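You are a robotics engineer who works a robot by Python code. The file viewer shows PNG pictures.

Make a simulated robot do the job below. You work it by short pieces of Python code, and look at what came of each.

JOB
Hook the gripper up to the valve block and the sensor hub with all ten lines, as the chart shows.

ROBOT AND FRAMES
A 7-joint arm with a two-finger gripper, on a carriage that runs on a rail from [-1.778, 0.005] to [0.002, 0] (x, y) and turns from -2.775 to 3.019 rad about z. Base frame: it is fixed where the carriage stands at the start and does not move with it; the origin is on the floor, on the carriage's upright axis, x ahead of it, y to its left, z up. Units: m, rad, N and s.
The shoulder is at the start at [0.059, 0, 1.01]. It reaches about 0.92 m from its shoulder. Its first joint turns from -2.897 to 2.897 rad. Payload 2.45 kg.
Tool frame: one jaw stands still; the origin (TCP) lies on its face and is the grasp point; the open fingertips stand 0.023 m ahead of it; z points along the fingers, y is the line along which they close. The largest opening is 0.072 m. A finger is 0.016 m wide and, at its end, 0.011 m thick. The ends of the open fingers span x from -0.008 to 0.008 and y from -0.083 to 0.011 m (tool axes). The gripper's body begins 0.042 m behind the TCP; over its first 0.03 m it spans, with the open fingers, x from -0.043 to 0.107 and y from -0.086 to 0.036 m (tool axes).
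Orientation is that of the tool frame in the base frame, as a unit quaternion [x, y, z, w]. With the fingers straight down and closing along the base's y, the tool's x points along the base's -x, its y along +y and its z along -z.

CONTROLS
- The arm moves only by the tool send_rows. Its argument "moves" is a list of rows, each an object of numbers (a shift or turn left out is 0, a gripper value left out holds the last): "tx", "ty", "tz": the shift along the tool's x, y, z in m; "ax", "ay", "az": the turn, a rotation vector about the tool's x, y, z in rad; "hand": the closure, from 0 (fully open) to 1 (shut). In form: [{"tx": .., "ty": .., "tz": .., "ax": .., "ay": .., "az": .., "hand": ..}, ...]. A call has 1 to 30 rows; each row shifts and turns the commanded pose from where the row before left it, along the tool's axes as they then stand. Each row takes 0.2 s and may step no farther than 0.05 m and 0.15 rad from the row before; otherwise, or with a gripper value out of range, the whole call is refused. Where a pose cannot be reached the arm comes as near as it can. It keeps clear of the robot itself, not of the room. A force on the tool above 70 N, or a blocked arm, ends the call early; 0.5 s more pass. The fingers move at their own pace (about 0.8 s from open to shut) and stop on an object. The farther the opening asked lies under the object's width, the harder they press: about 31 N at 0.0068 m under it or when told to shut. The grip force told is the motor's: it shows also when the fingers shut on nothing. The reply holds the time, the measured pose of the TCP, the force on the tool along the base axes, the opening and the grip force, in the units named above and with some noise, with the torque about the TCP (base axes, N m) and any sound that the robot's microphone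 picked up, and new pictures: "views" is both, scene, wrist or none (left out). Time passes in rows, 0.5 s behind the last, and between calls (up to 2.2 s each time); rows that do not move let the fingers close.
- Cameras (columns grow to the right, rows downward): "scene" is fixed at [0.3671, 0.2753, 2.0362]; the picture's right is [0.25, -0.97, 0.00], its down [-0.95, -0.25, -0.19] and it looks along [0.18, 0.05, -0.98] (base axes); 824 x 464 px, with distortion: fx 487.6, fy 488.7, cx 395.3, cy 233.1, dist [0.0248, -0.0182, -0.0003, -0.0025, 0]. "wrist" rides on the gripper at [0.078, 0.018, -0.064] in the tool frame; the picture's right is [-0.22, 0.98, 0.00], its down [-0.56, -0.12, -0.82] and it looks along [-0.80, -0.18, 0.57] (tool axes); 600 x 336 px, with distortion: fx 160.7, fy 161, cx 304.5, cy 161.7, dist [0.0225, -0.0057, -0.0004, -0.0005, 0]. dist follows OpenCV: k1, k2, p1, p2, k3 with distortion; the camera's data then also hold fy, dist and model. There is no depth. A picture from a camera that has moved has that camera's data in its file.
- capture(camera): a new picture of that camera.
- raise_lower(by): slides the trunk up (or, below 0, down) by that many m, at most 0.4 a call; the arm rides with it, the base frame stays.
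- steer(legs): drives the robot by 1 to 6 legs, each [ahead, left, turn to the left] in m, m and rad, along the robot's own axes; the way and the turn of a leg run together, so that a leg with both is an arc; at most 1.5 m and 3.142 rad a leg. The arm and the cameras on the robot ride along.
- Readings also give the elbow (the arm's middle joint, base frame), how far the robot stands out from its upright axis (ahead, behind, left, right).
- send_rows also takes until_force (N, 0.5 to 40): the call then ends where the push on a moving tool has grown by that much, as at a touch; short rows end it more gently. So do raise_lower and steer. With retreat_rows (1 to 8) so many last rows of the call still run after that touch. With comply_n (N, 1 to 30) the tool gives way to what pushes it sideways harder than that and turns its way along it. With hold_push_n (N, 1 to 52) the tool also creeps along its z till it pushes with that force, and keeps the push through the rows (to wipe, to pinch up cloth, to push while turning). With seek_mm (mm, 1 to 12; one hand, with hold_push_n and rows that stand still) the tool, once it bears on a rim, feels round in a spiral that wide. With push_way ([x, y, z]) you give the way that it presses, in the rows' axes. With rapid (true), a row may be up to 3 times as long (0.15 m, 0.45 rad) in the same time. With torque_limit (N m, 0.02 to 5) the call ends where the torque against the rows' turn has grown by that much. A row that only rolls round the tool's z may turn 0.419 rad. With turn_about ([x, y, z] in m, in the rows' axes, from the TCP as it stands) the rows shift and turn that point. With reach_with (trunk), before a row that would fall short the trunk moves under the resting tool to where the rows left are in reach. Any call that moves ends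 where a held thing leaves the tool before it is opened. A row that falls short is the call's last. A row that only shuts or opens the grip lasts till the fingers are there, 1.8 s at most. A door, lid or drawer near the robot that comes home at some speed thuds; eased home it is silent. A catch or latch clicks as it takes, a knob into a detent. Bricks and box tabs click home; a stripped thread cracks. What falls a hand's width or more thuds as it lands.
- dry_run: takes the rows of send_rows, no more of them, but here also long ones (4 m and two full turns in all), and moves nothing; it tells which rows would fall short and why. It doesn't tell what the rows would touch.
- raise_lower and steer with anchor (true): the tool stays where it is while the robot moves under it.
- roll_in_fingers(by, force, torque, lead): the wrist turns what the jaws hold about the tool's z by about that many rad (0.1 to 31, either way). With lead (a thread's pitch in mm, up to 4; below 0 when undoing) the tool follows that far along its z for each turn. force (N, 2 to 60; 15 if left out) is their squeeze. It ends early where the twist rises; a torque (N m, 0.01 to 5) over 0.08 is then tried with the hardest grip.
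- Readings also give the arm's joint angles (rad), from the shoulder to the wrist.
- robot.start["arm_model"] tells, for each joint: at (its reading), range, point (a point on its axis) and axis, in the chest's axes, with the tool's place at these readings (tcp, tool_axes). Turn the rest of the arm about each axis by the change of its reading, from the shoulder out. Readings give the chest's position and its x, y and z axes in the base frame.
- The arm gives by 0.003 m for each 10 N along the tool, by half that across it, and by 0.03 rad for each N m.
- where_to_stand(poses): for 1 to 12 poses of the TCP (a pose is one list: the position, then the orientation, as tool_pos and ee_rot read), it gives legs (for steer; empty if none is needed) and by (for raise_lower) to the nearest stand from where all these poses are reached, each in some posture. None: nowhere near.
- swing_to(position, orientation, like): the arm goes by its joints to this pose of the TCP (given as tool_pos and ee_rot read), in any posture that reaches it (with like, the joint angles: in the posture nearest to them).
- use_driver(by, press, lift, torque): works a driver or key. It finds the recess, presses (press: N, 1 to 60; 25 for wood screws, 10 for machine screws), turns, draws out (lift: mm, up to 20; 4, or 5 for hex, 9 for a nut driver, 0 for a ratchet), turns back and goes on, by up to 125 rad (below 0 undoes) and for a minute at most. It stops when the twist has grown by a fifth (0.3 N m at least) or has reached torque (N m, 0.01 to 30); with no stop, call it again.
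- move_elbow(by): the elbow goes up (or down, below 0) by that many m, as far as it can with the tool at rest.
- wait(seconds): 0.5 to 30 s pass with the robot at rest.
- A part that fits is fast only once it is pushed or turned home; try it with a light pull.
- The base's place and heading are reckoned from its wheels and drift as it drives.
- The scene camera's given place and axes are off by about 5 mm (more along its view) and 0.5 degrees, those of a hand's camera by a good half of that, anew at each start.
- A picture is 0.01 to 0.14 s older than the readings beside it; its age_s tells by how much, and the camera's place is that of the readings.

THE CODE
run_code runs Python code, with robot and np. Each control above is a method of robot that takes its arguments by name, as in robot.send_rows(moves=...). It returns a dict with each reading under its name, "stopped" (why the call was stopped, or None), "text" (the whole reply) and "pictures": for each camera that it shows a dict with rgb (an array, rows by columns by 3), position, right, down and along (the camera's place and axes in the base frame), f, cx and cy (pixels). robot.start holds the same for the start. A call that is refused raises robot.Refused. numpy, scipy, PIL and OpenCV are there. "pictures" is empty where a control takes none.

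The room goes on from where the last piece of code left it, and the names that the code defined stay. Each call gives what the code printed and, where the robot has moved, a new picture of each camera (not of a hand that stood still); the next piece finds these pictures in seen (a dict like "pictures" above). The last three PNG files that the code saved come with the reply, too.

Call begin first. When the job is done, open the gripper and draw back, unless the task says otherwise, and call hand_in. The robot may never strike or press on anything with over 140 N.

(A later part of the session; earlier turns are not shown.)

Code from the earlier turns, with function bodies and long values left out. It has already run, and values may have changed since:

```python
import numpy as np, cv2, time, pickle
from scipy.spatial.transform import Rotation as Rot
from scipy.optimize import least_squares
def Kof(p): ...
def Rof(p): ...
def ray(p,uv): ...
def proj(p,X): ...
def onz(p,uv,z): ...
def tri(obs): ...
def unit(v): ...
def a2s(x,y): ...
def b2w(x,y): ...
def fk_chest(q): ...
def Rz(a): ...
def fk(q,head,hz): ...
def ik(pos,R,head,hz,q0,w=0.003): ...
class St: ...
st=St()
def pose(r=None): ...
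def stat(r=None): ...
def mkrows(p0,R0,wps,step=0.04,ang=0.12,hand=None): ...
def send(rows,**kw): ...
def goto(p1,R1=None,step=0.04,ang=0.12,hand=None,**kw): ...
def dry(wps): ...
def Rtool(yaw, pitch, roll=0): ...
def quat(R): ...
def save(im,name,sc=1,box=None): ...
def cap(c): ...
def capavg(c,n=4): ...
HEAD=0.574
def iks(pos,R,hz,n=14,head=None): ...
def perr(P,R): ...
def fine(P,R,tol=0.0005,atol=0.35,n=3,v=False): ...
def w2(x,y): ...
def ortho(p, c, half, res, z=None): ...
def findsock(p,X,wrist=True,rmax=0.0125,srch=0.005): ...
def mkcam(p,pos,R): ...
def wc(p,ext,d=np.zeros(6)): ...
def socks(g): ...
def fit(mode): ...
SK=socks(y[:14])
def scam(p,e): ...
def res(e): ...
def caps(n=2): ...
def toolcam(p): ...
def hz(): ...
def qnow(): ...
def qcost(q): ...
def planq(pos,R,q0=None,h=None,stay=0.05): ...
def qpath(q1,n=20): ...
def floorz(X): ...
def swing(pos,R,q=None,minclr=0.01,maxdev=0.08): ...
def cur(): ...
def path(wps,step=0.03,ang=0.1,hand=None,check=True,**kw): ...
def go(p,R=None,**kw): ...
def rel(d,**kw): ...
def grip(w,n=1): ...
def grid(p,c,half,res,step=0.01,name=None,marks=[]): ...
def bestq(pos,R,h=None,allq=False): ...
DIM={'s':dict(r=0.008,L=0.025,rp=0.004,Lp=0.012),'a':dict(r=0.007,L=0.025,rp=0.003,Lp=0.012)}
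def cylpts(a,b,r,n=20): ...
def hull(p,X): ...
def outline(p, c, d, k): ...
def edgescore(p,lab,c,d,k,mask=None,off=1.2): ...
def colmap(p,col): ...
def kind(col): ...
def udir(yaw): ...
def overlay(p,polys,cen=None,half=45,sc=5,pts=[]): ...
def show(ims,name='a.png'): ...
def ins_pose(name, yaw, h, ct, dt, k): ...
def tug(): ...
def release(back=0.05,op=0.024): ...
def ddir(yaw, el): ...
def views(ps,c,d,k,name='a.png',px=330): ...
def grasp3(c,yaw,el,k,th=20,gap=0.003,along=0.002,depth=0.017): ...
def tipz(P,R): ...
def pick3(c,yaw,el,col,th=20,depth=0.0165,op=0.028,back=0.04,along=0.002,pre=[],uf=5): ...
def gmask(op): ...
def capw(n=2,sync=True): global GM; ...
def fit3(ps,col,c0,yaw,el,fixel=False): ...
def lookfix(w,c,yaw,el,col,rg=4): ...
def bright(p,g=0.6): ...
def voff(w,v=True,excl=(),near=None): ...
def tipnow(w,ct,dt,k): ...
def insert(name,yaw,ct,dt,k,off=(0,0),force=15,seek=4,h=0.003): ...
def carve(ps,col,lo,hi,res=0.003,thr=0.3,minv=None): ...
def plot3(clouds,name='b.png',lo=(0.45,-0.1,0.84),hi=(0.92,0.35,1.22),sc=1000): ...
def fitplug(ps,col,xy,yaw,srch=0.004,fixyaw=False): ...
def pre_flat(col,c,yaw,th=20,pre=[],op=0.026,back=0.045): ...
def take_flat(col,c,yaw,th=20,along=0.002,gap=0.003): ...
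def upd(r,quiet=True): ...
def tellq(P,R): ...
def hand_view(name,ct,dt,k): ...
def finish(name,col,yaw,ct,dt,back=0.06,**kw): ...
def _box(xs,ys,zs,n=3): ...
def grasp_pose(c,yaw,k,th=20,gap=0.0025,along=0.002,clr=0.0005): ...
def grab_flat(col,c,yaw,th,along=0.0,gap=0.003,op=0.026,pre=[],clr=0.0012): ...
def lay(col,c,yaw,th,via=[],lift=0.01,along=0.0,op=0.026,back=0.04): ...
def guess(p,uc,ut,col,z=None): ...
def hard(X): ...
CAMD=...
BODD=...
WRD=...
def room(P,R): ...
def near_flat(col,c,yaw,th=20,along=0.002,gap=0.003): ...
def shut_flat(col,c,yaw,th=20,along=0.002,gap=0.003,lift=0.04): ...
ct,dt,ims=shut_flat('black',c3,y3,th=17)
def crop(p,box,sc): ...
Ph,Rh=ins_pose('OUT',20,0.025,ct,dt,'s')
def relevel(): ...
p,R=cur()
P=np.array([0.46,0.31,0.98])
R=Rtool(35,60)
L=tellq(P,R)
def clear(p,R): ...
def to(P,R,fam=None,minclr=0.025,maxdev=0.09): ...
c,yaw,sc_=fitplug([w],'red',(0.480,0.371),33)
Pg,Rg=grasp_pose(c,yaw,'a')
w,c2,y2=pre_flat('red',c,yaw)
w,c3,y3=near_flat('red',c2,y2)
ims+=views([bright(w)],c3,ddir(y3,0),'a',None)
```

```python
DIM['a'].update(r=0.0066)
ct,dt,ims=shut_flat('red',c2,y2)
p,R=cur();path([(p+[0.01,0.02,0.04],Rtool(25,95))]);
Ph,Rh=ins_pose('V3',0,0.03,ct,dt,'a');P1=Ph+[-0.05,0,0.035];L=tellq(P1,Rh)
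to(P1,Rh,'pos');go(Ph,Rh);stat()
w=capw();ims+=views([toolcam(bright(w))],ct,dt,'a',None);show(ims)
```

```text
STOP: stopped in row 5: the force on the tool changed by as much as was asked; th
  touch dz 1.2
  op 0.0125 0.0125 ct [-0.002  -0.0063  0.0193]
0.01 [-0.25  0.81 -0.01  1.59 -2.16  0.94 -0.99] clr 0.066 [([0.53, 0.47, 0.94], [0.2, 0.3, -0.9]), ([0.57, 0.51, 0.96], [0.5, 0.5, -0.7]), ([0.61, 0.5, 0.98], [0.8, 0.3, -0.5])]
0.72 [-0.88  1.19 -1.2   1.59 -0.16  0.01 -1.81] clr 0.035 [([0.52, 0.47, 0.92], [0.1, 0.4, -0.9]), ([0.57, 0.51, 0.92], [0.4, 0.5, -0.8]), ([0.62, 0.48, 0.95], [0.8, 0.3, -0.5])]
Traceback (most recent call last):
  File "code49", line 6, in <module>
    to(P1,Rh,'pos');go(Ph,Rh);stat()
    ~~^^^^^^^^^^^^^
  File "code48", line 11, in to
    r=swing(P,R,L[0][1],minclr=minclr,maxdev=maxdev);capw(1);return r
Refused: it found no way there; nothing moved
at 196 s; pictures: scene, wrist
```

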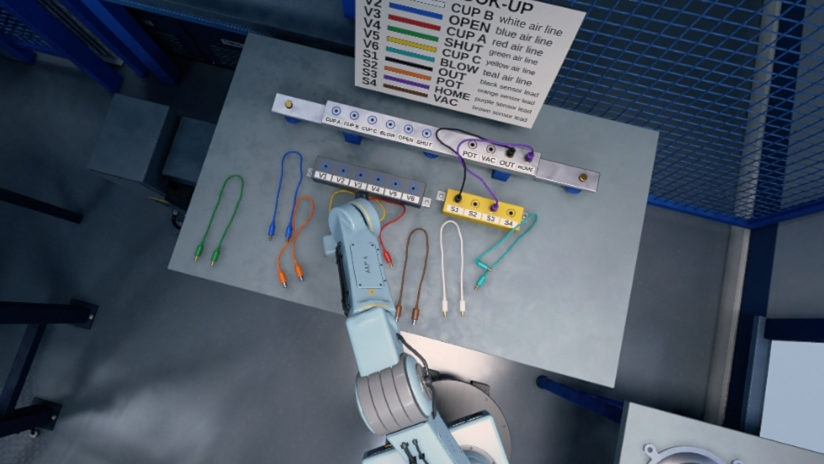

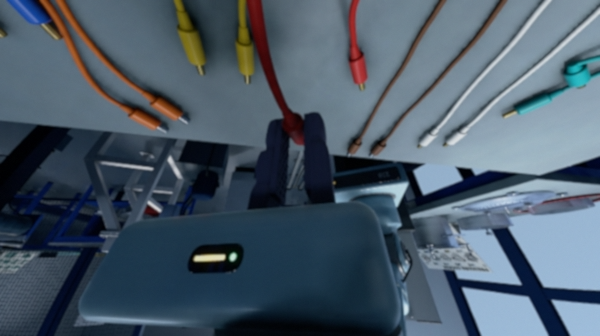

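```python
def hop(q,dry_=False):
    P,R,_=fk(q,HEAD,hz());r=upd(robot.swing_to(position=P.tolist(),orientation=quat(R),like=[float(v) for v in q]));st.cmd=None;return r
def plan_hops(P,R,q1,n=4):
    # joint line, with the TCP pulled back onto the straight line
    q0=qnow();p0,_=pose();out=[]
    for t in np.linspace(0,1,n+1)[1:-1]:
        q=q0+(q1-q0)*t;p,Rr,_=fk(q,HEAD,hz());pt=p0+(P-p0)*t
        def f(v):
            a,b,_=fk(v,HEAD,hz());return np.r_[(a-pt)*30,Rot.from_matrix(b@Rr.T).as_rotvec()*0.5,(v-q)*np.array([.2,.2,.5,.2,1,1,1])]
        out.append(least_squares(f,q).x)
    return out+[q1]
def to(P,R,fam=None,minclr=0.02,n=3):
    P=np.array(P,float);L=bestq(P,R,allq=True)
    if fam=='neg': L=[l for l in L if l[1][5]<0 and l[1][4]<-1.5] or L
    if fam=='pos': L=[l for l in L if l[1][5]>0 and l[1][4]<-1.0] or L
    if fam=='one': L=[l for l in L if l[1][5]<0 and l[1][4]>-1.5] or L
    Q=plan_hops(P,R,L[0][1],n);qa=qnow()
    for q in Q:
        for t in np.linspace(0,1,6):
            p,Rr,_=fk(qa+(q-qa)*t,HEAD,hz());assert clear(p,Rr)>minclr,('clearance',p,clear(p,Rr))
        qa=q
    for q in Q:
        r=hop(q)
        assert not r.get('stopped')
    capw(1);return r
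print(qnow())
P1=Ph+[-0.07,0,0.04]
to(P1,Rh,'pos');stat();go(Ph,Rh);stat()
w=capw();ims+=views([toolcam(bright(w))],ct,dt,'a',None);show(ims)
```

```text
[-0.274  0.761 -0.311  1.415 -2.527 -1.288  0.407]
t 202.6 p [0.591  0.4446 0.995 ] z [ 0.939  0.001 -0.344] x [0.344 0.002 0.939] F [0.0, 0.1, -0.4] M [-0.01, -0.01, 0.02] op 0.0125 31.3 q [-0.302, 0.773, -0.058, 1.644, -2.14, 0.934, -0.963]
t 204.7 p [0.6613 0.4434 0.9533] z [ 0.941  0.    -0.339] x [0.339 0.    0.941] F [0.1, 0.1, -0.8] M [0.03, 0.01, 0.02] op 0.0125 30.9 q [-0.218, 0.939, -0.072, 1.433, -2.15, 0.843, -0.955]
at 206 s; pictures: scene, wrist, a.png
```

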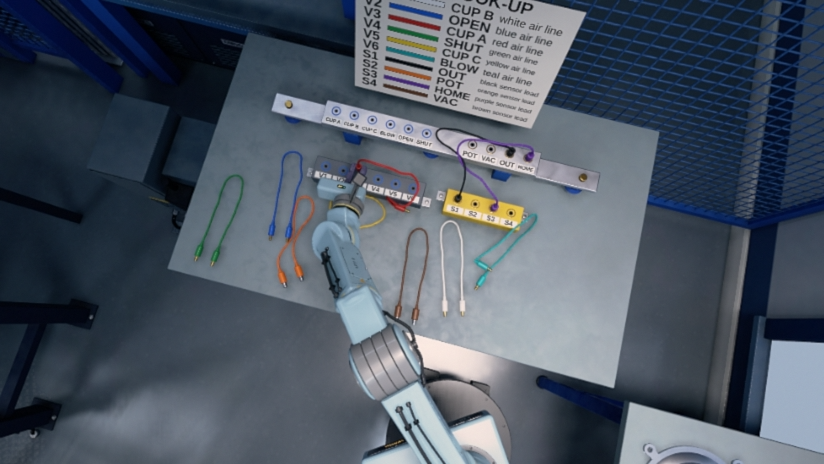

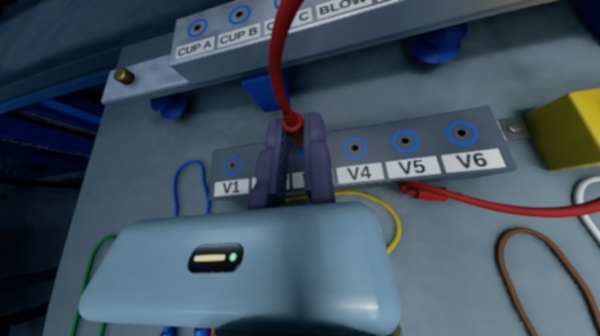

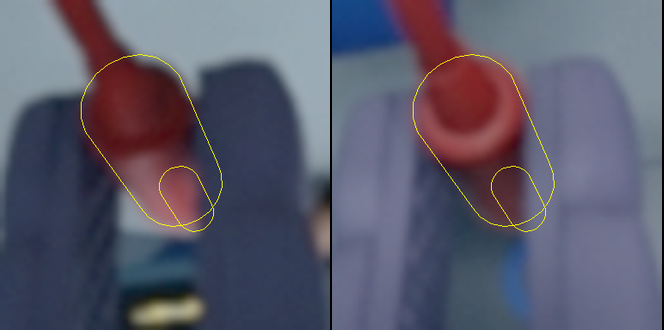

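```python
s_=caps(3);show([crop(s_,(330,140,450,240),6),crop(w,(380,130,600,250),4)])
```

```text
at 206 s; pictures: a.png
```

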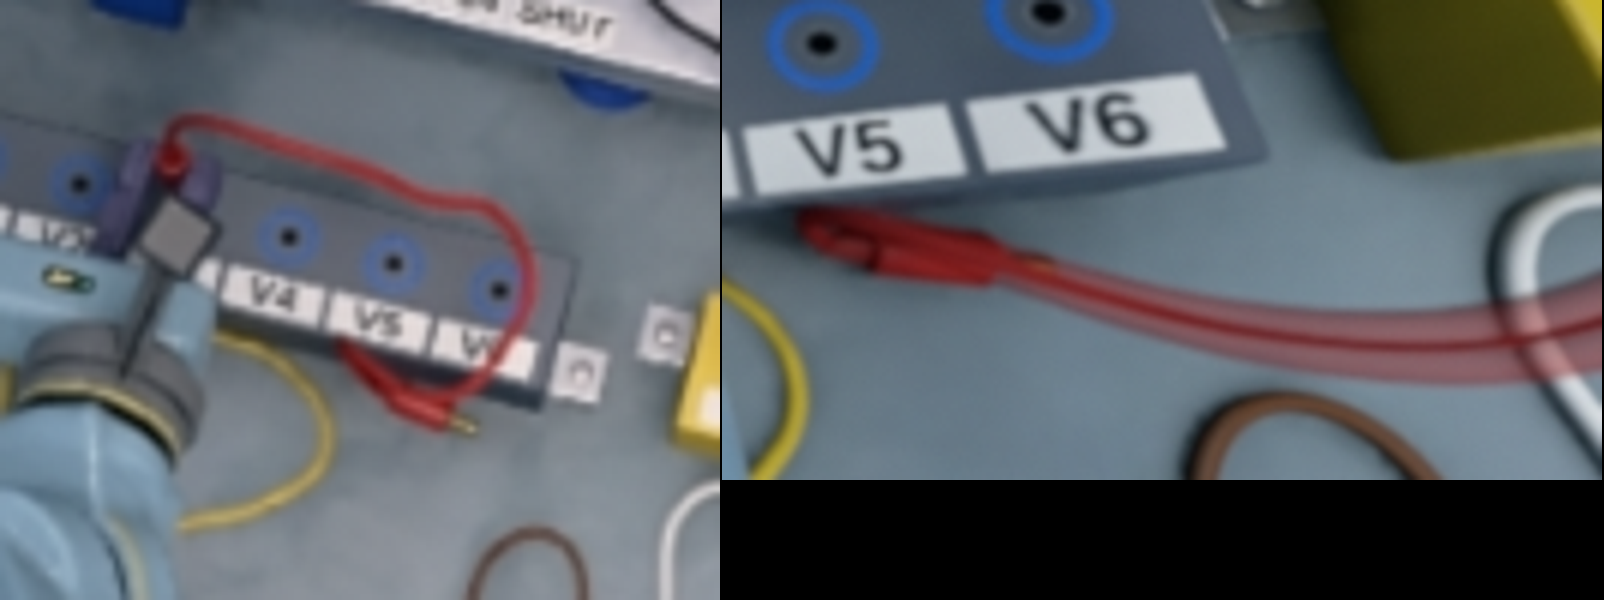

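```python
for yw in (-20,-30,-40):
    P,R=ins_pose('V3',yw,-0.013,ct,dt,'a');print(yw,room(P,R),bestq(P,R))
Ph,Rh=ins_pose('V3',-28,0.02,ct,dt,'a')
path([(Ph+[-0.14,0,0.05],Rh)],step=0.015);upd(robot.wait(seconds=2));stat();s_=caps(1);w=capw(1)
show([crop(s_,(320,130,470,290),4),crop(w,(200,0,600,300),2)])
```

```text
-20 {'cam': (0.12, [0.643, 0.454, 1.01]), 'body': (0.008, [0.643, 0.549, 0.898]), 'wrist': (0.043, [0.579, 0.48, 0.893])} (0.0047929242787774304, array([-0.237 ,  1.1241,  0.0087,  1.1466, -1.8912,  1.2305, -1.2902]))
-30 {'cam': (0.12, [0.644, 0.46, 1.01]), 'body': (0.008, [0.661, 0.553, 0.898]), 'wrist': (0.043, [0.586, 0.497, 0.893])} (0.00499340009261456, array([-0.2541,  1.2132,  0.0091,  0.9351, -1.8   ,  1.4357, -1.4774]))
-40 {'cam': (0.12, [0.646, 0.466, 1.01]), 'body': (0.008, [0.679, 0.555, 0.898]), 'wrist': (0.043, [0.595, 0.513, 0.893])} (0.004964241185086171, array([-0.2627,  1.3524,  0.009 ,  0.6129, -1.7817,  1.6942, -1.7219]))
t 210.3 p [0.5207 0.4548 0.9927] z [ 0.831 -0.44  -0.342] x [ 0.301 -0.161  0.94 ] F [-0.8, -0.7, -0.4] M [0.03, 0.02, -0.01] op 0.0125 31.6 q [-0.494, 0.859, -0.106, 1.463, -1.719, 1.447, -1.297]
at 210 s; pictures: scene, wrist, a.png
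```

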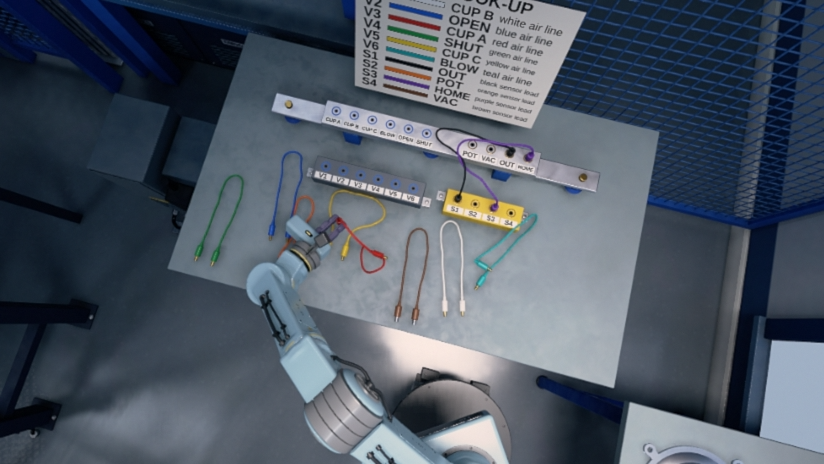

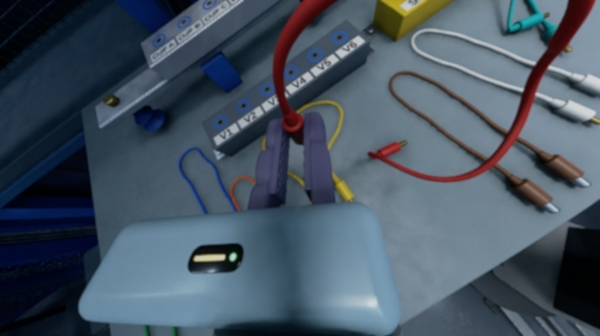

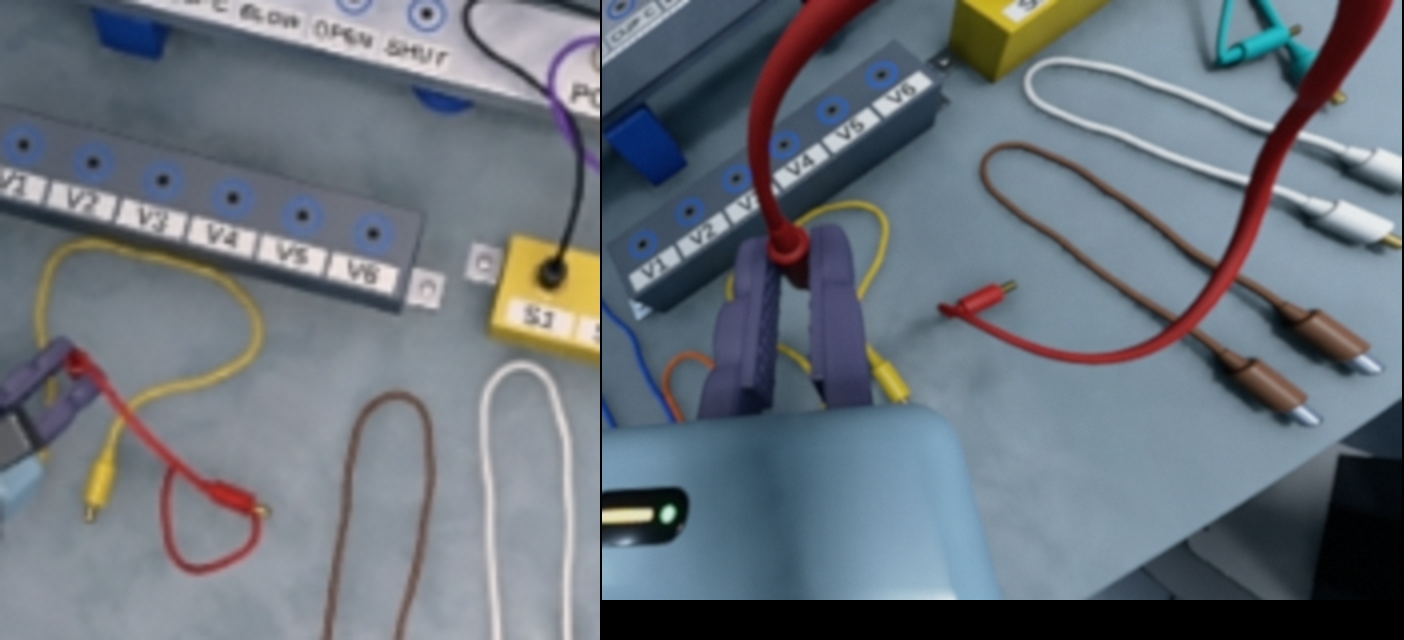

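```python
Ph,Rh=ins_pose('V3',-32,0.012,ct,dt,'a')
path([(Ph+[-0.08,0,0.0],Rh),(Ph,Rh)],step=0.012);upd(robot.wait(seconds=2));stat();s_=caps(1);w=capw(1)
show([crop(s_,(320,130,470,290),4),crop(w,(200,0,600,300),2)])
```

```text
t 215.5 p [0.6611 0.4542 0.9353] z [ 0.796 -0.5   -0.341] x [ 0.288 -0.182  0.94 ] F [-0.6, -0.4, -0.1] M [-0.01, 0.0, -0.04] op 0.0125 31.4 q [-0.312, 1.197, -0.14, 0.892, -1.623, 1.412, -1.545]
at 215 s; pictures: scene, wrist, a.png
```

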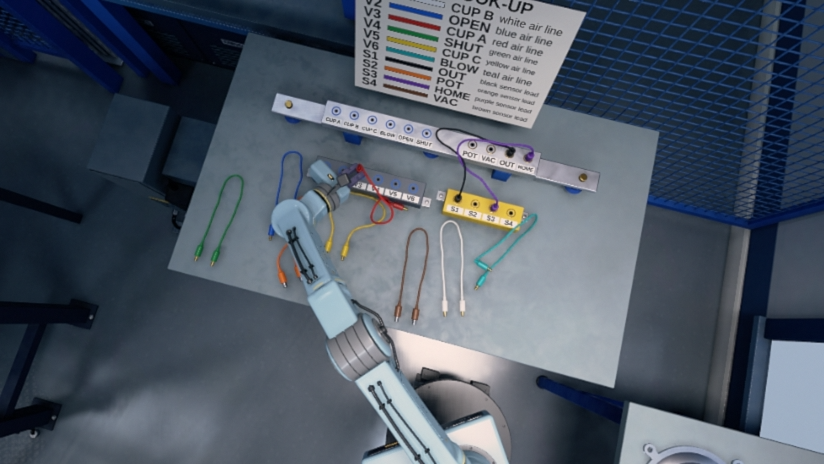

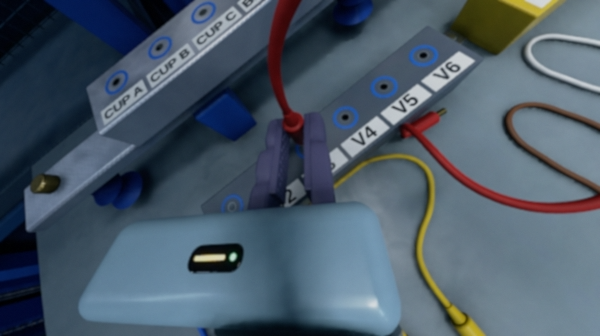

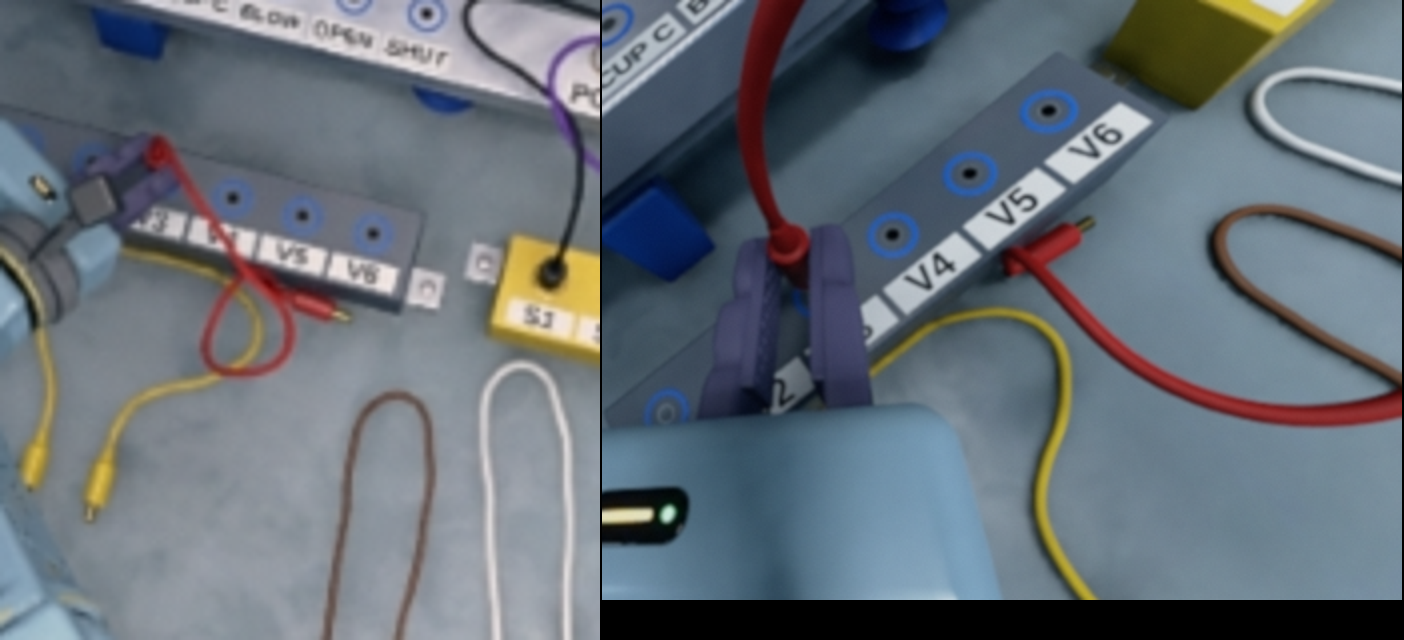

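```python
w=capw(2);s_=caps(3)
a,r1=tri([(w,(200+1050/2-300+0,246/2)),(s_,(320+312/4,130+305/4))]);b,r2=tri([(w,(200+1092/2-300,221/2)),(s_,(320+349/4,130+318/4))]);print(a,b,r1,r2)
c,yaw,el,sc_=fit3([w,s_],'red',a,75,0);print(c,yaw,el,sc_)
ims=views([w,s_],c,ddir(yaw,el),'a',None)
ims.append(grid(s_,(0.63,0.35,0.857),0.05,0.0003,0.01));show(ims)
```

```text
[0.6326 0.3437 0.8597] [0.6303 0.3197 0.858 ] [array([0.2, 0.4]), array([ 0.1, -0.2])] [array([-0., -0.]), array([-0.,  0.])]
[0.6345 0.3437 0.8566] 82.87307821537541 3.5791425232322345 0.4384371930733323
at 215 s; pictures: a.png
```

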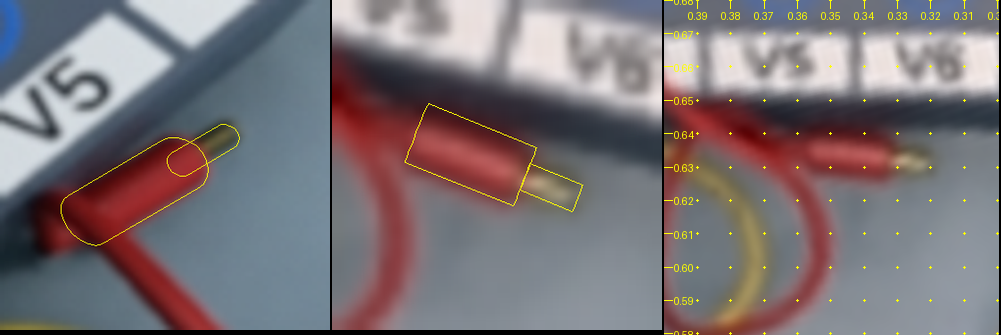

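```python
path([(Ph+[-0.10,0,0.04],Rh),(Ph+[-0.15,0,0.15],Rh)],step=0.015);upd(robot.wait(seconds=3));stat();s_=caps(1);w=capw(1)
show([crop(s_,(300,160,450,320),4),crop(w,(200,0,600,300),2)])
```

```text
t 222.6 p [0.5109 0.4555 1.087 ] z [ 0.796 -0.5   -0.341] x [ 0.288 -0.182  0.94 ] F [0.7, -0.5, -0.4] M [0.0, 0.04, 0.0] op 0.0125 30.9 q [-0.525, 0.756, -0.141, 1.351, -1.66, 1.597, -1.56]
at 223 s; pictures: scene, wrist, a.png
```

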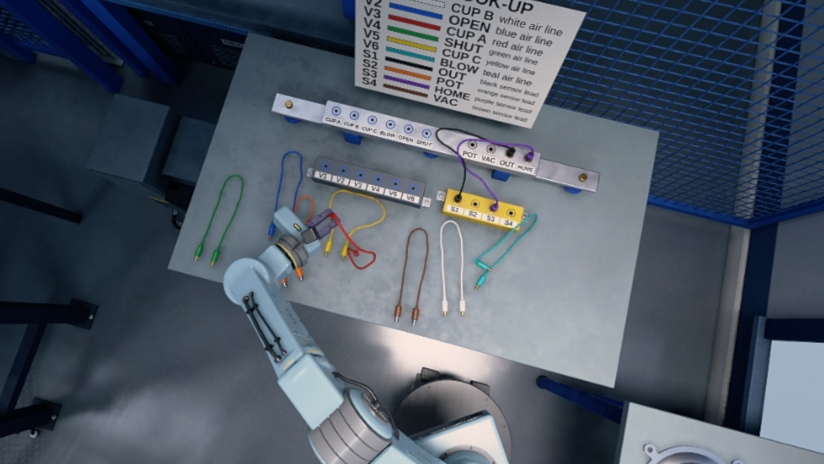

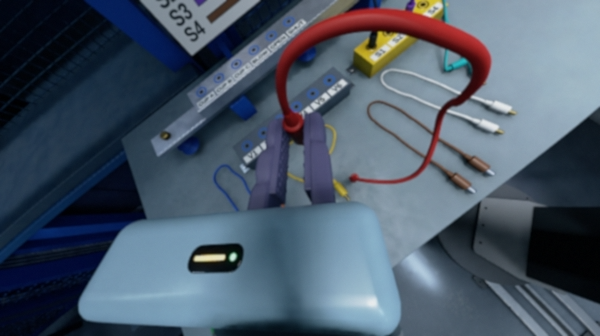

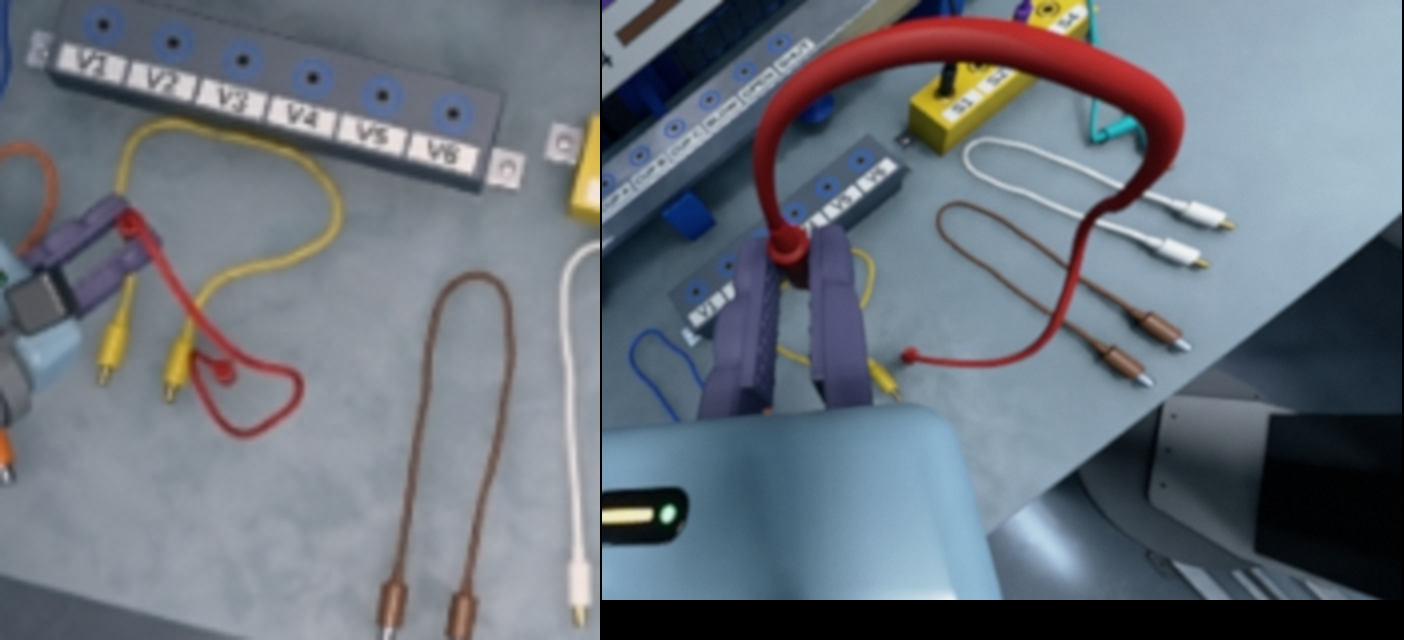

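```python
print(tri([(w,(354,177)),(s_,(300+224/4,160+372/4))]))
path([(Ph+[-0.11,0,0.08],Rh),(Ph+[-0.09,0,0.0],Rh)],step=0.012);upd(robot.wait(seconds=1));s1=caps(1)
path([(Ph,Rh)],step=0.012);upd(robot.wait(seconds=2));stat();s_=caps(1);w=capw(1)
show([crop(s1,(320,150,430,290),4),crop(s_,(320,150,430,290),4),crop(w,(300,50,600,300),2)])
```

```text
(array([0.4925, 0.4107, 0.8816]), [array([0.3, 0.5]), array([ 0.2, -0.4])])
t 230.8 p [0.6596 0.4523 0.9342] z [ 0.796 -0.5   -0.341] x [ 0.288 -0.182  0.94 ] F [-0.7, 0.1, 0.1] M [0.02, 0.0, 0.01] op 0.0125 31.2 q [-0.305, 1.194, -0.126, 0.908, -1.642, 1.414, -1.531]
at 231 s; pictures: scene, wrist, a.png
```

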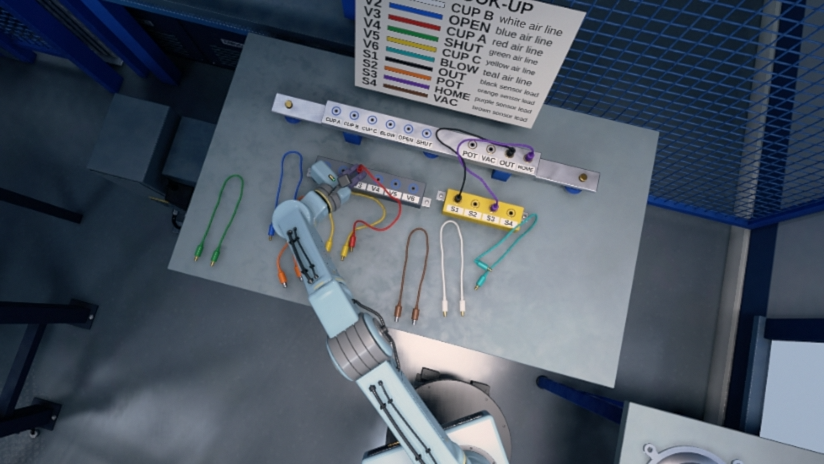

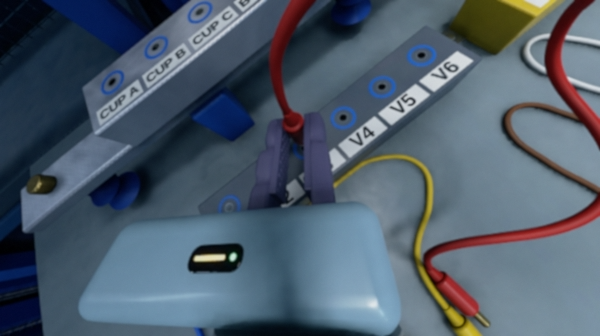

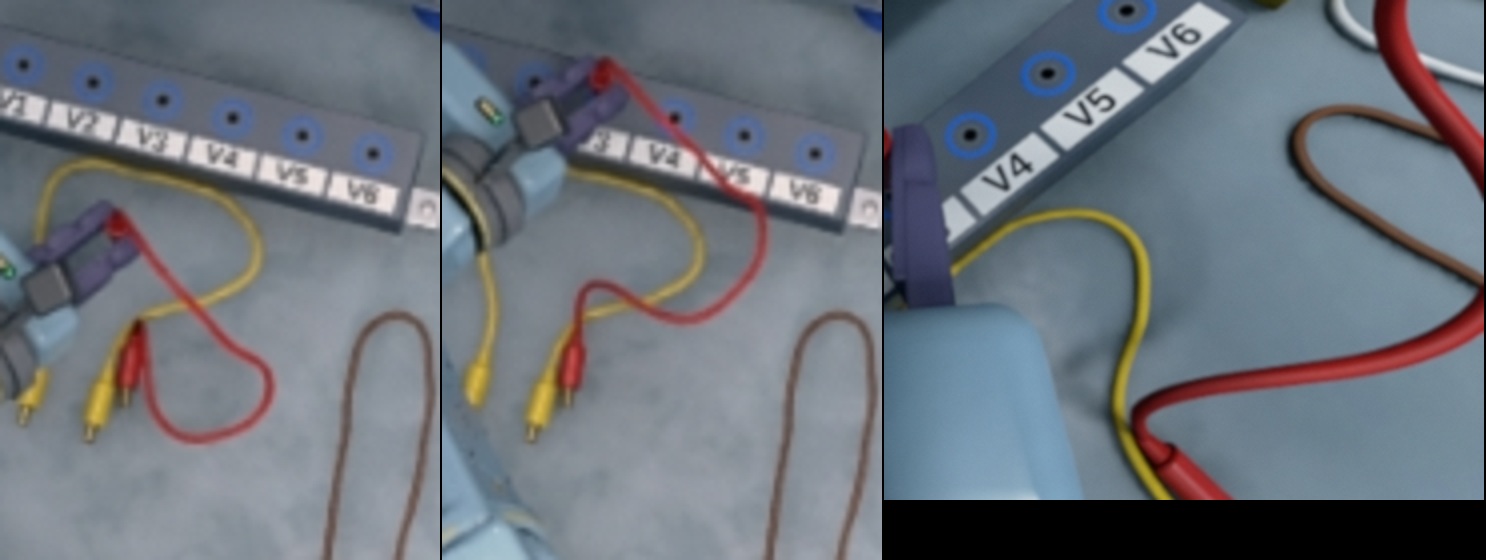

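```python
Ph,Rh=ins_pose('V3',-15,0.012,ct,dt,'a')
path([(Ph+[-0.10,-0.02,0.04],Rh),(Ph+[-0.16,-0.05,0.16],Rh)],step=0.015);upd(robot.wait(seconds=3));s0=caps(1)
path([(Ph+[-0.12,-0.05,0.08],Rh),(Ph+[-0.10,-0.05,0.0],Rh)],step=0.012);upd(robot.wait(seconds=1));s1=caps(1)
path([(Ph,Rh)],step=0.012);upd(robot.wait(seconds=2));stat();s_=caps(1);w=capw(1)
show([crop(s0,(320,150,430,290),4),crop(s1,(320,150,430,290),4),crop(s_,(320,150,430,290),4)])
```

```text
t 247.3 p [0.6621 0.4489 0.9335] z [ 0.909 -0.237 -0.344] x [ 0.333 -0.086  0.939] F [0.4, 0.0, 0.4] M [0.0, -0.01, 0.01] op 0.0125 30.8 q [-0.269, 1.051, -0.084, 1.232, -1.854, 1.068, -1.225]
at 247 s; pictures: scene, wrist, a.png
```

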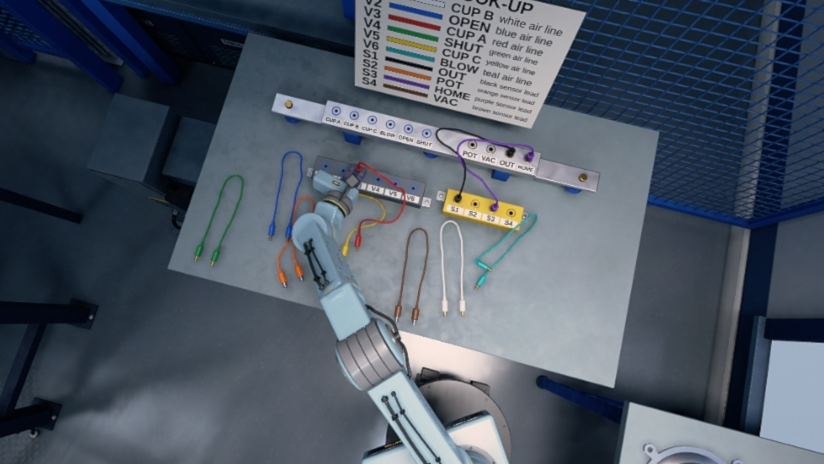

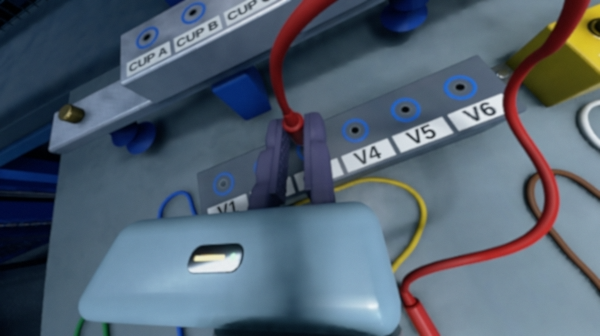

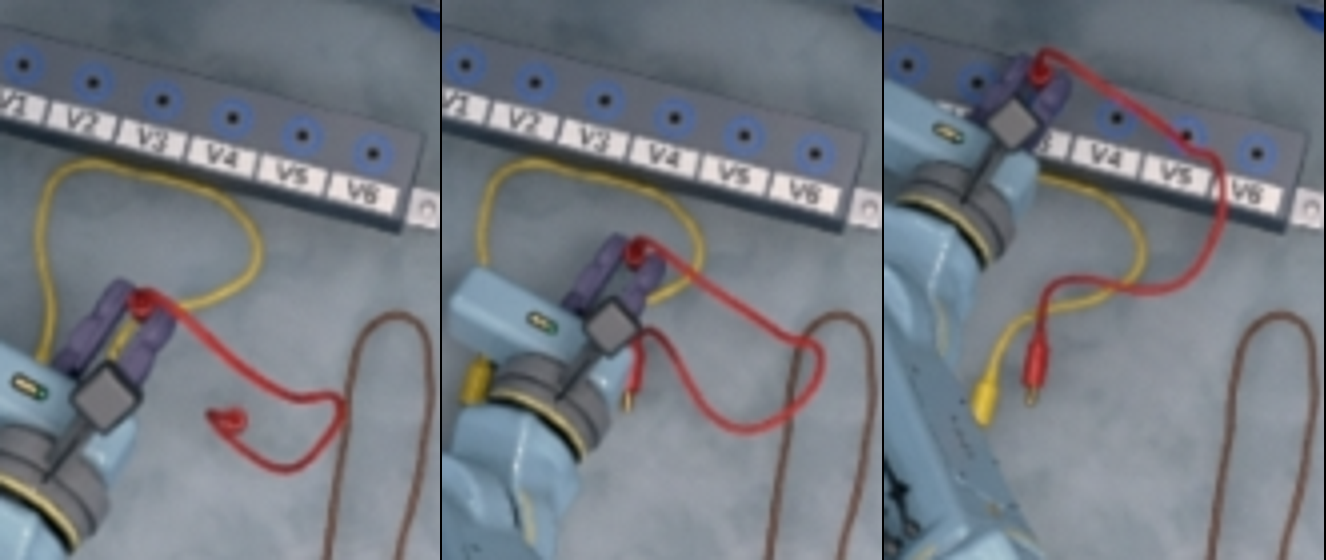

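```python
def insert(name,yaw,ct,dt,k,off=(0,0),force=15,seek=4,h=0.003):
    P,R=ins_pose(name,yaw,h,ct,dt,k);P=P+[off[0],off[1],0]
    capw(1);r=go(P+[0,0,0.002],R,step=0.01,until_force=6)
    w=capw();voff(w);e=(P+[0,0,0.002]-w['tp']);print('  err',(e*1e3).round(1),'F',st.last['wrist_force'])
    assert not r.get('stopped')
    go(P,R);w=capw()
    t0=tipnow(w,ct,dt,k)-SK[name]
    r=upd(robot.send_rows(moves=[{}]*5,hold_push_n=force,seek_mm=seek,push_way=[float(v) for v in dt]));st.cmd=None
    print('  ',[l for l in r['text'].split('\n') if 'since' in l or 'mean force:' in l])
    w=capw();t1=tipnow(w,ct,dt,k)-SK[name]
    print('  pin from',(t0*1e3).round(1),'to',(t1*1e3).round(1),'lean',round(np.degrees(np.arccos(-(w['tR']@dt)[2])),1))
    return 'snap' in r['text'] or 'click' in r['text'],w,t1
w=capw();ims=views([toolcam(bright(w))],ct,dt,'a',None)
finish('V3','red',-15,ct,dt,back=0.05)
w=capw();show(ims+[crop(w,(200,20,400,150),3)])
```

```text
seen: [('V4', [-1.1, -0.6]), ('V5', [-1.1, -0.3]), ('V6', [-1.1, -0.2])]
  err [ 1. -1.  0.] F [-0.1, -0.9, -1.1]
  STOP: stopped in row 5: it sank and bears again, or is held from two sides; the c
  >> heard: snap
   ['mean force: [-1.56, -1.01, 6.21]', 'the tool went since the first touch: [-0.0013, 0.0003, -0.007]']
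  pin from [ 0.6 -0.8  4.4] to [  0.7   0.2 -11. ] lean 2.5
  STOP: stopped in row 6: the force on the tool changed by as much as was asked; th
  tug: rose 0.0 F [-0.4, -1.1, 0.1] held
  DONE V3 red
t 257.6 p [0.6127 0.4577 0.9275] z [ 0.92  -0.249 -0.302] x [ 0.29  -0.085  0.953] F [0.2, 0.2, -0.3] M [-0.02, -0.04, 0.0] op 0.0232 0.0 q [-0.374, 1.021, -0.136, 1.368, -1.897, 1.14, -1.096]
at 258 s; pictures: scene, wrist, a.png
```

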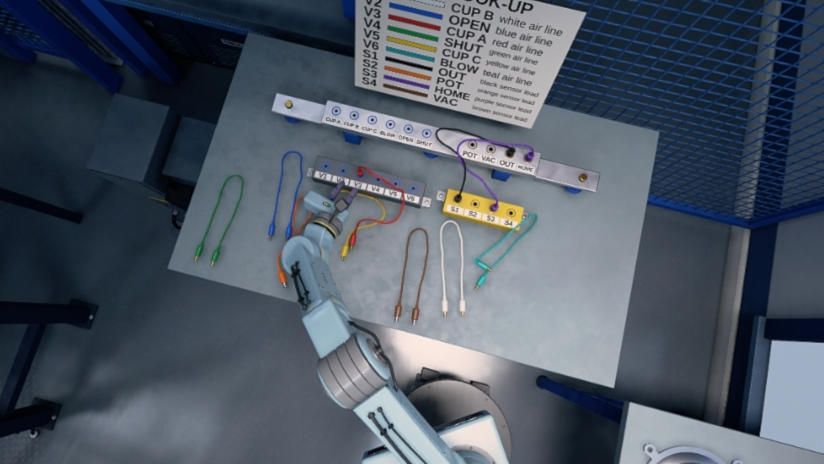

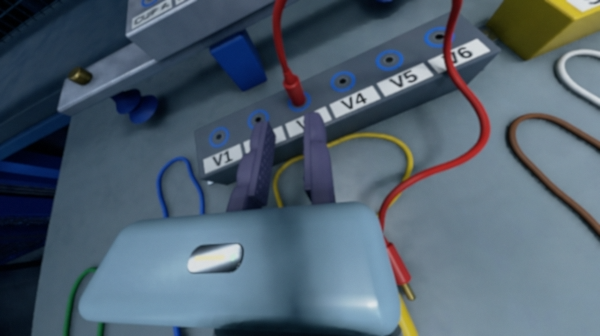

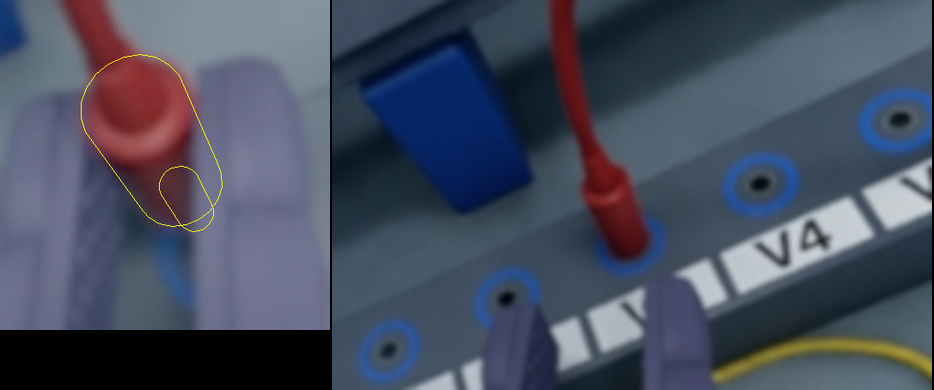

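```python
path([((0.52,0.47,0.97),Rtool(-5,25))]);w1=capw()
to((0.45,0.40,0.97),Rtool(5,60));w=capw();s_=caps();stat()
c,yaw=guess(s_,(353,241),(351.5,249),'red');print(c,yaw)
c,yaw,el,sc_=fit3([w,s_],'red',c,yaw,0);print(c,yaw,el,sc_)
ims=views([w],c,ddir(yaw,el),'a',None);ims.append(grid(w,(0.525,0.425,0.8566),0.04,0.00024,0.01));show(ims)
for th in (20,15):
    Pg,Rg=grasp_pose(c,yaw,'a',th);print(th,room(Pg,Rg),bestq(Pg,Rg))
    t=np.radians(th)
    for yw in (20,30):
        P,R=ins_pose('CUPA',yw,0.0,np.array([-0.002,-0.0063,0.019]),np.array([-np.cos(t),0,np.sin(t)]),'a');print('  ',yw,room(P-[0,0,.012],R),bestq(P,R))
```

```text
t 262.5 p [0.4495 0.4006 0.9703] z [ 0.503  0.044 -0.863] x [0.86  0.077 0.504] F [0.3, -0.8, -1.0] M [-0.03, -0.01, -0.01] op 0.0232 0.2 q [-0.251, 0.511, 0.049, 1.911, -1.049, 0.578, -1.754]
[0.5209 0.4287 0.8566] 4.964972533431041
[0.5251 0.4311 0.8527] 5.538132190347849 -12.426782438177245 0.4381391849368811
20 {'cam': (0.005, [0.645, 0.429, 0.895]), 'body': (0.055, [0.567, 0.512, 0.905]), 'wrist': (0.08, [0.602, 0.429, 0.93])} (0.01633802214269005, array([-0.0666,  1.0676, -0.0291,  1.0204, -2.4511, -1.6302,  0.941 ]))
   20 {'cam': (0.112, [0.768, 0.486, 1.062]), 'body': (0.048, [0.764, 0.481, 0.998]), 'wrist': (0.048, [0.684, 0.462, 0.974])} (0.010765063511239441, array([-0.0708,  1.2634,  0.0196,  0.5844, -1.3903,  0.3476, -1.8507]))
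   30 {'cam': (0.11, [0.769, 0.478, 1.06]), 'body': (0.009, [0.762, 0.469, 0.959]), 'wrist': (0.04, [0.683, 0.465, 0.966])} (0.1682960485586494, array([ 0.0227,  1.2368,  0.1875,  0.6544, -1.5013,  0.167 , -1.8623]))
15 {'cam': (0.018, [0.65, 0.427, 0.908]), 'body': (0.058, [0.562, 0.512, 0.908]), 'wrist': (0.086, [0.595, 0.429, 0.936])} (0.07467846386359991, array([-0.1297,  1.0218, -0.1331,  1.115 , -2.4549, -1.4838,  0.8431]))
   20 {'cam': (0.111, [0.77, 0.485, 1.061]), 'body': (0.057, [0.765, 0.481, 1.007]), 'wrist': (0.037, [0.683, 0.462, 0.963])} (0.0035168937044736783, array([-0.0799,  1.2517, -0.0064,  0.6625, -1.8816,  0.3448, -1.3371]))
   30 {'cam': (0.108, [0.771, 0.477, 1.058]), 'body': (0.003, [0.763, 0.469, 0.953]), 'wrist': (0.028, [0.683, 0.465, 0.954])} (0.12753060260980623, array([ 0.0121,  1.227 ,  0.138 ,  0.7245, -2.4538,  0.1981, -0.884 ]))
at 262 s; pictures: scene, wrist, a.png
```

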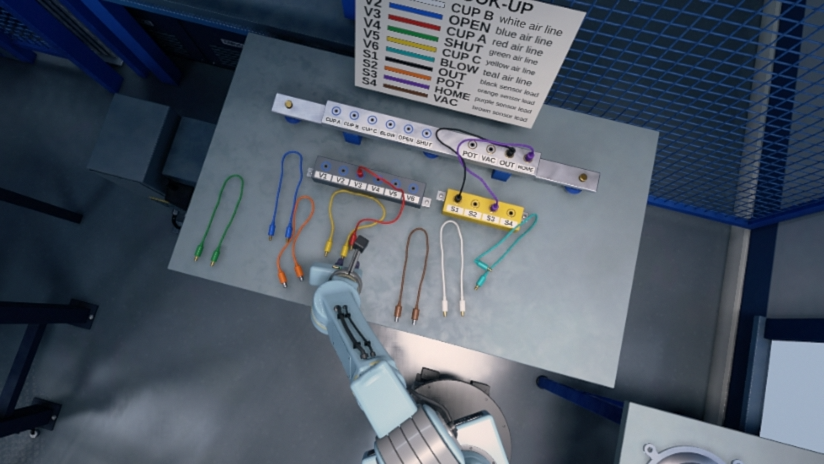

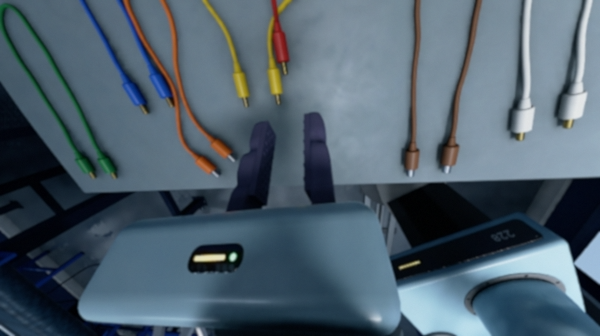

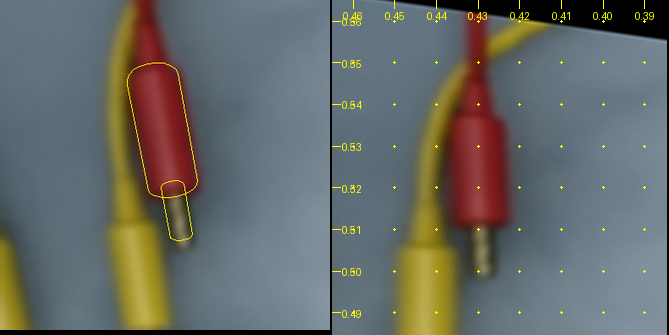

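```python
c,yaw,sc_=fitplug([w],'red',(0.524,0.4297),2);print(c,yaw,sc_)
Pg,Rg=grasp_pose(c,yaw,'a',15,gap=0.005)
grip(0.023)
to(Pg+[-0.01,0,0.09],Rg,'neg')
go(Pg+[0.005,0,0.035],Rg,step=0.012);w=capw();c2,y2,s=fitplug([w],'red',c,yaw);print(c2,y2,s);stat()
views([bright(w)],c2,ddir(y2,0),'a')
```

```text
[0.524  0.4301 0.8566] 4.021503709405176 0.5008887611329556
[0.5234 0.4297 0.8566] 0.12215989847502455 0.3271966602653265
t 270.2 p [0.5375 0.4188 0.9097] z [-0.261 -0.015 -0.965] x [ 0.963  0.067 -0.262] F [-0.2, 1.0, 0.6] M [0.01, -0.02, -0.02] op 0.0232 0.1 q [-0.113, 0.977, -0.127, 1.089, -2.426, -1.569, 0.904]
at 270 s; pictures: scene, wrist, a.png
```

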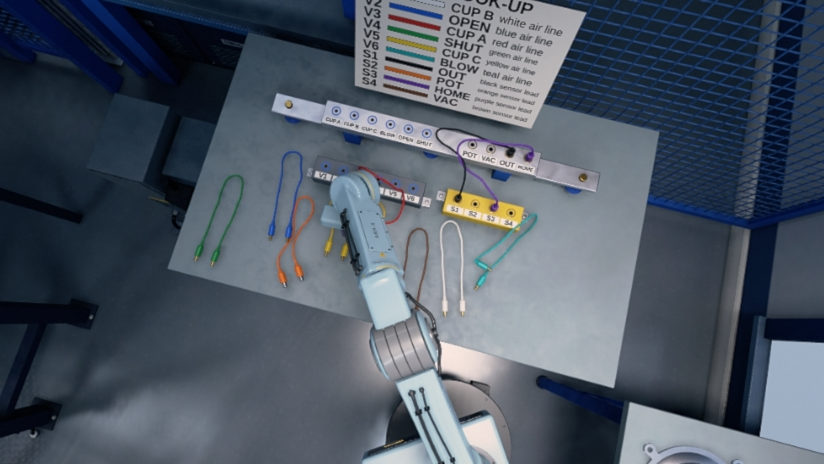

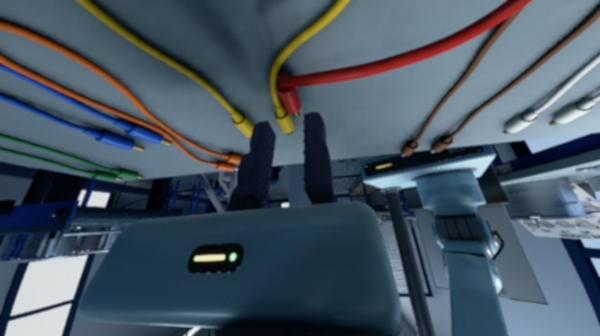

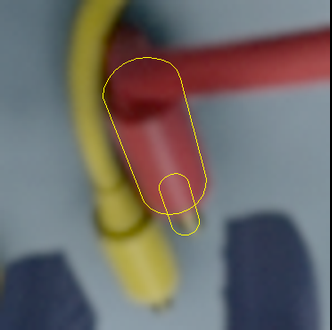

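```python
go(Pg+[0,0,0.0075],Rg,step=0.005,until_force=3);w=capw();ims=views([bright(w)],c,ddir(yaw,0),'a',None)
sh=Rg[:,1]*0.022
go(Pg+[0,0,0.0075]+sh,Rg,step=0.004,until_force=3);w=capw();stat()
cc=c+sh-Rg[:,1]*0.005
ims+=views([bright(w)],cc,ddir(yaw,0),'a',None);ims.append(crop(bright(w),(220,60,380,170),3));show(ims)
```

```text
t 273.3 p [0.5354 0.3957 0.8813] z [-0.259 -0.011 -0.966] x [ 0.963  0.067 -0.26 ] F [0.1, 0.4, 1.3] M [0.04, 0.0, -0.03] op 0.0232 0.2 q [-0.106, 0.972, -0.154, 1.203, -2.45, -1.442, 0.796]
at 274 s; pictures: scene, wrist, a.png
```

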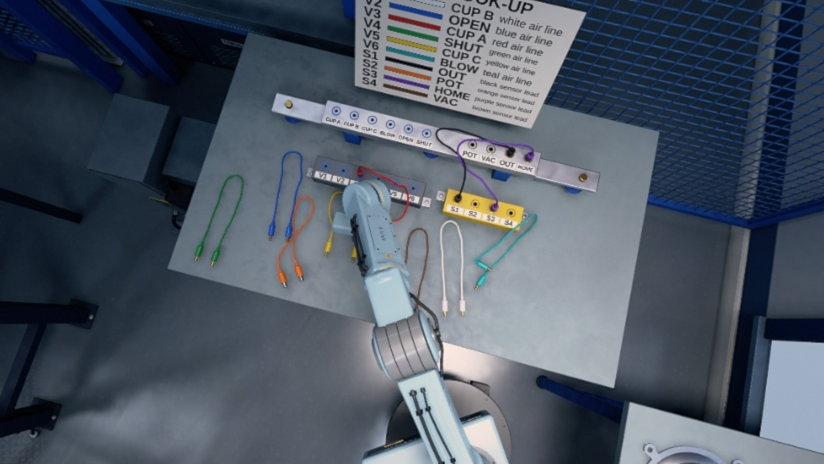

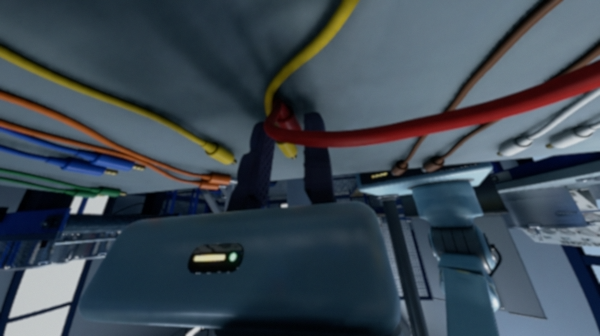

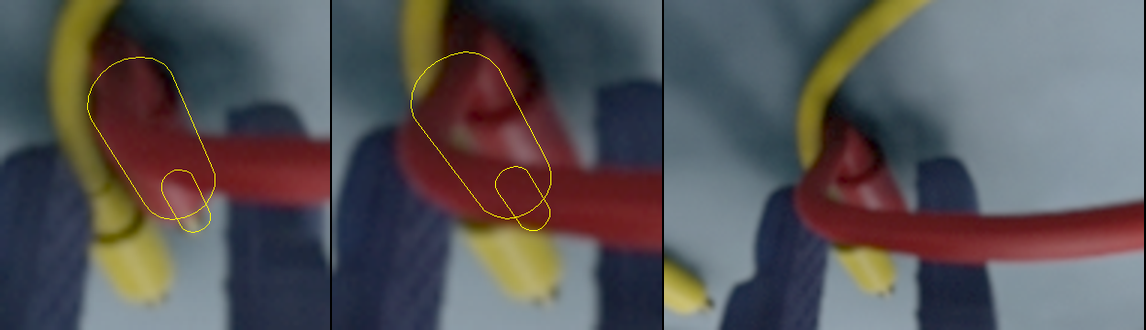

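```python
rel([0,0,0.004]);upd(robot.wait(seconds=1));w=capw();print(w['tp']);ims=[crop(bright(w),(220,60,380,170),4)]
rel(Rg[:,1]*0.018,step=0.003,until_force=3);w=capw();stat()
ims.append(crop(bright(w),(220,60,380,170),4));show(ims)
```

```text
[0.5335 0.3972 0.8854]
  STOP: stopped in row 6: the force on the tool changed by as much as was asked; th
t 276.9 p [0.5326 0.3827 0.8857] z [-0.259 -0.011 -0.966] x [ 0.963  0.067 -0.26 ] F [0.2, 0.4, 0.1] M [-0.01, 0.04, 0.02] op 0.0232 0.0 q [-0.096, 0.946, -0.164, 1.244, -2.452, -1.428, 0.766]
at 277 s; pictures: scene, wrist, a.png
```

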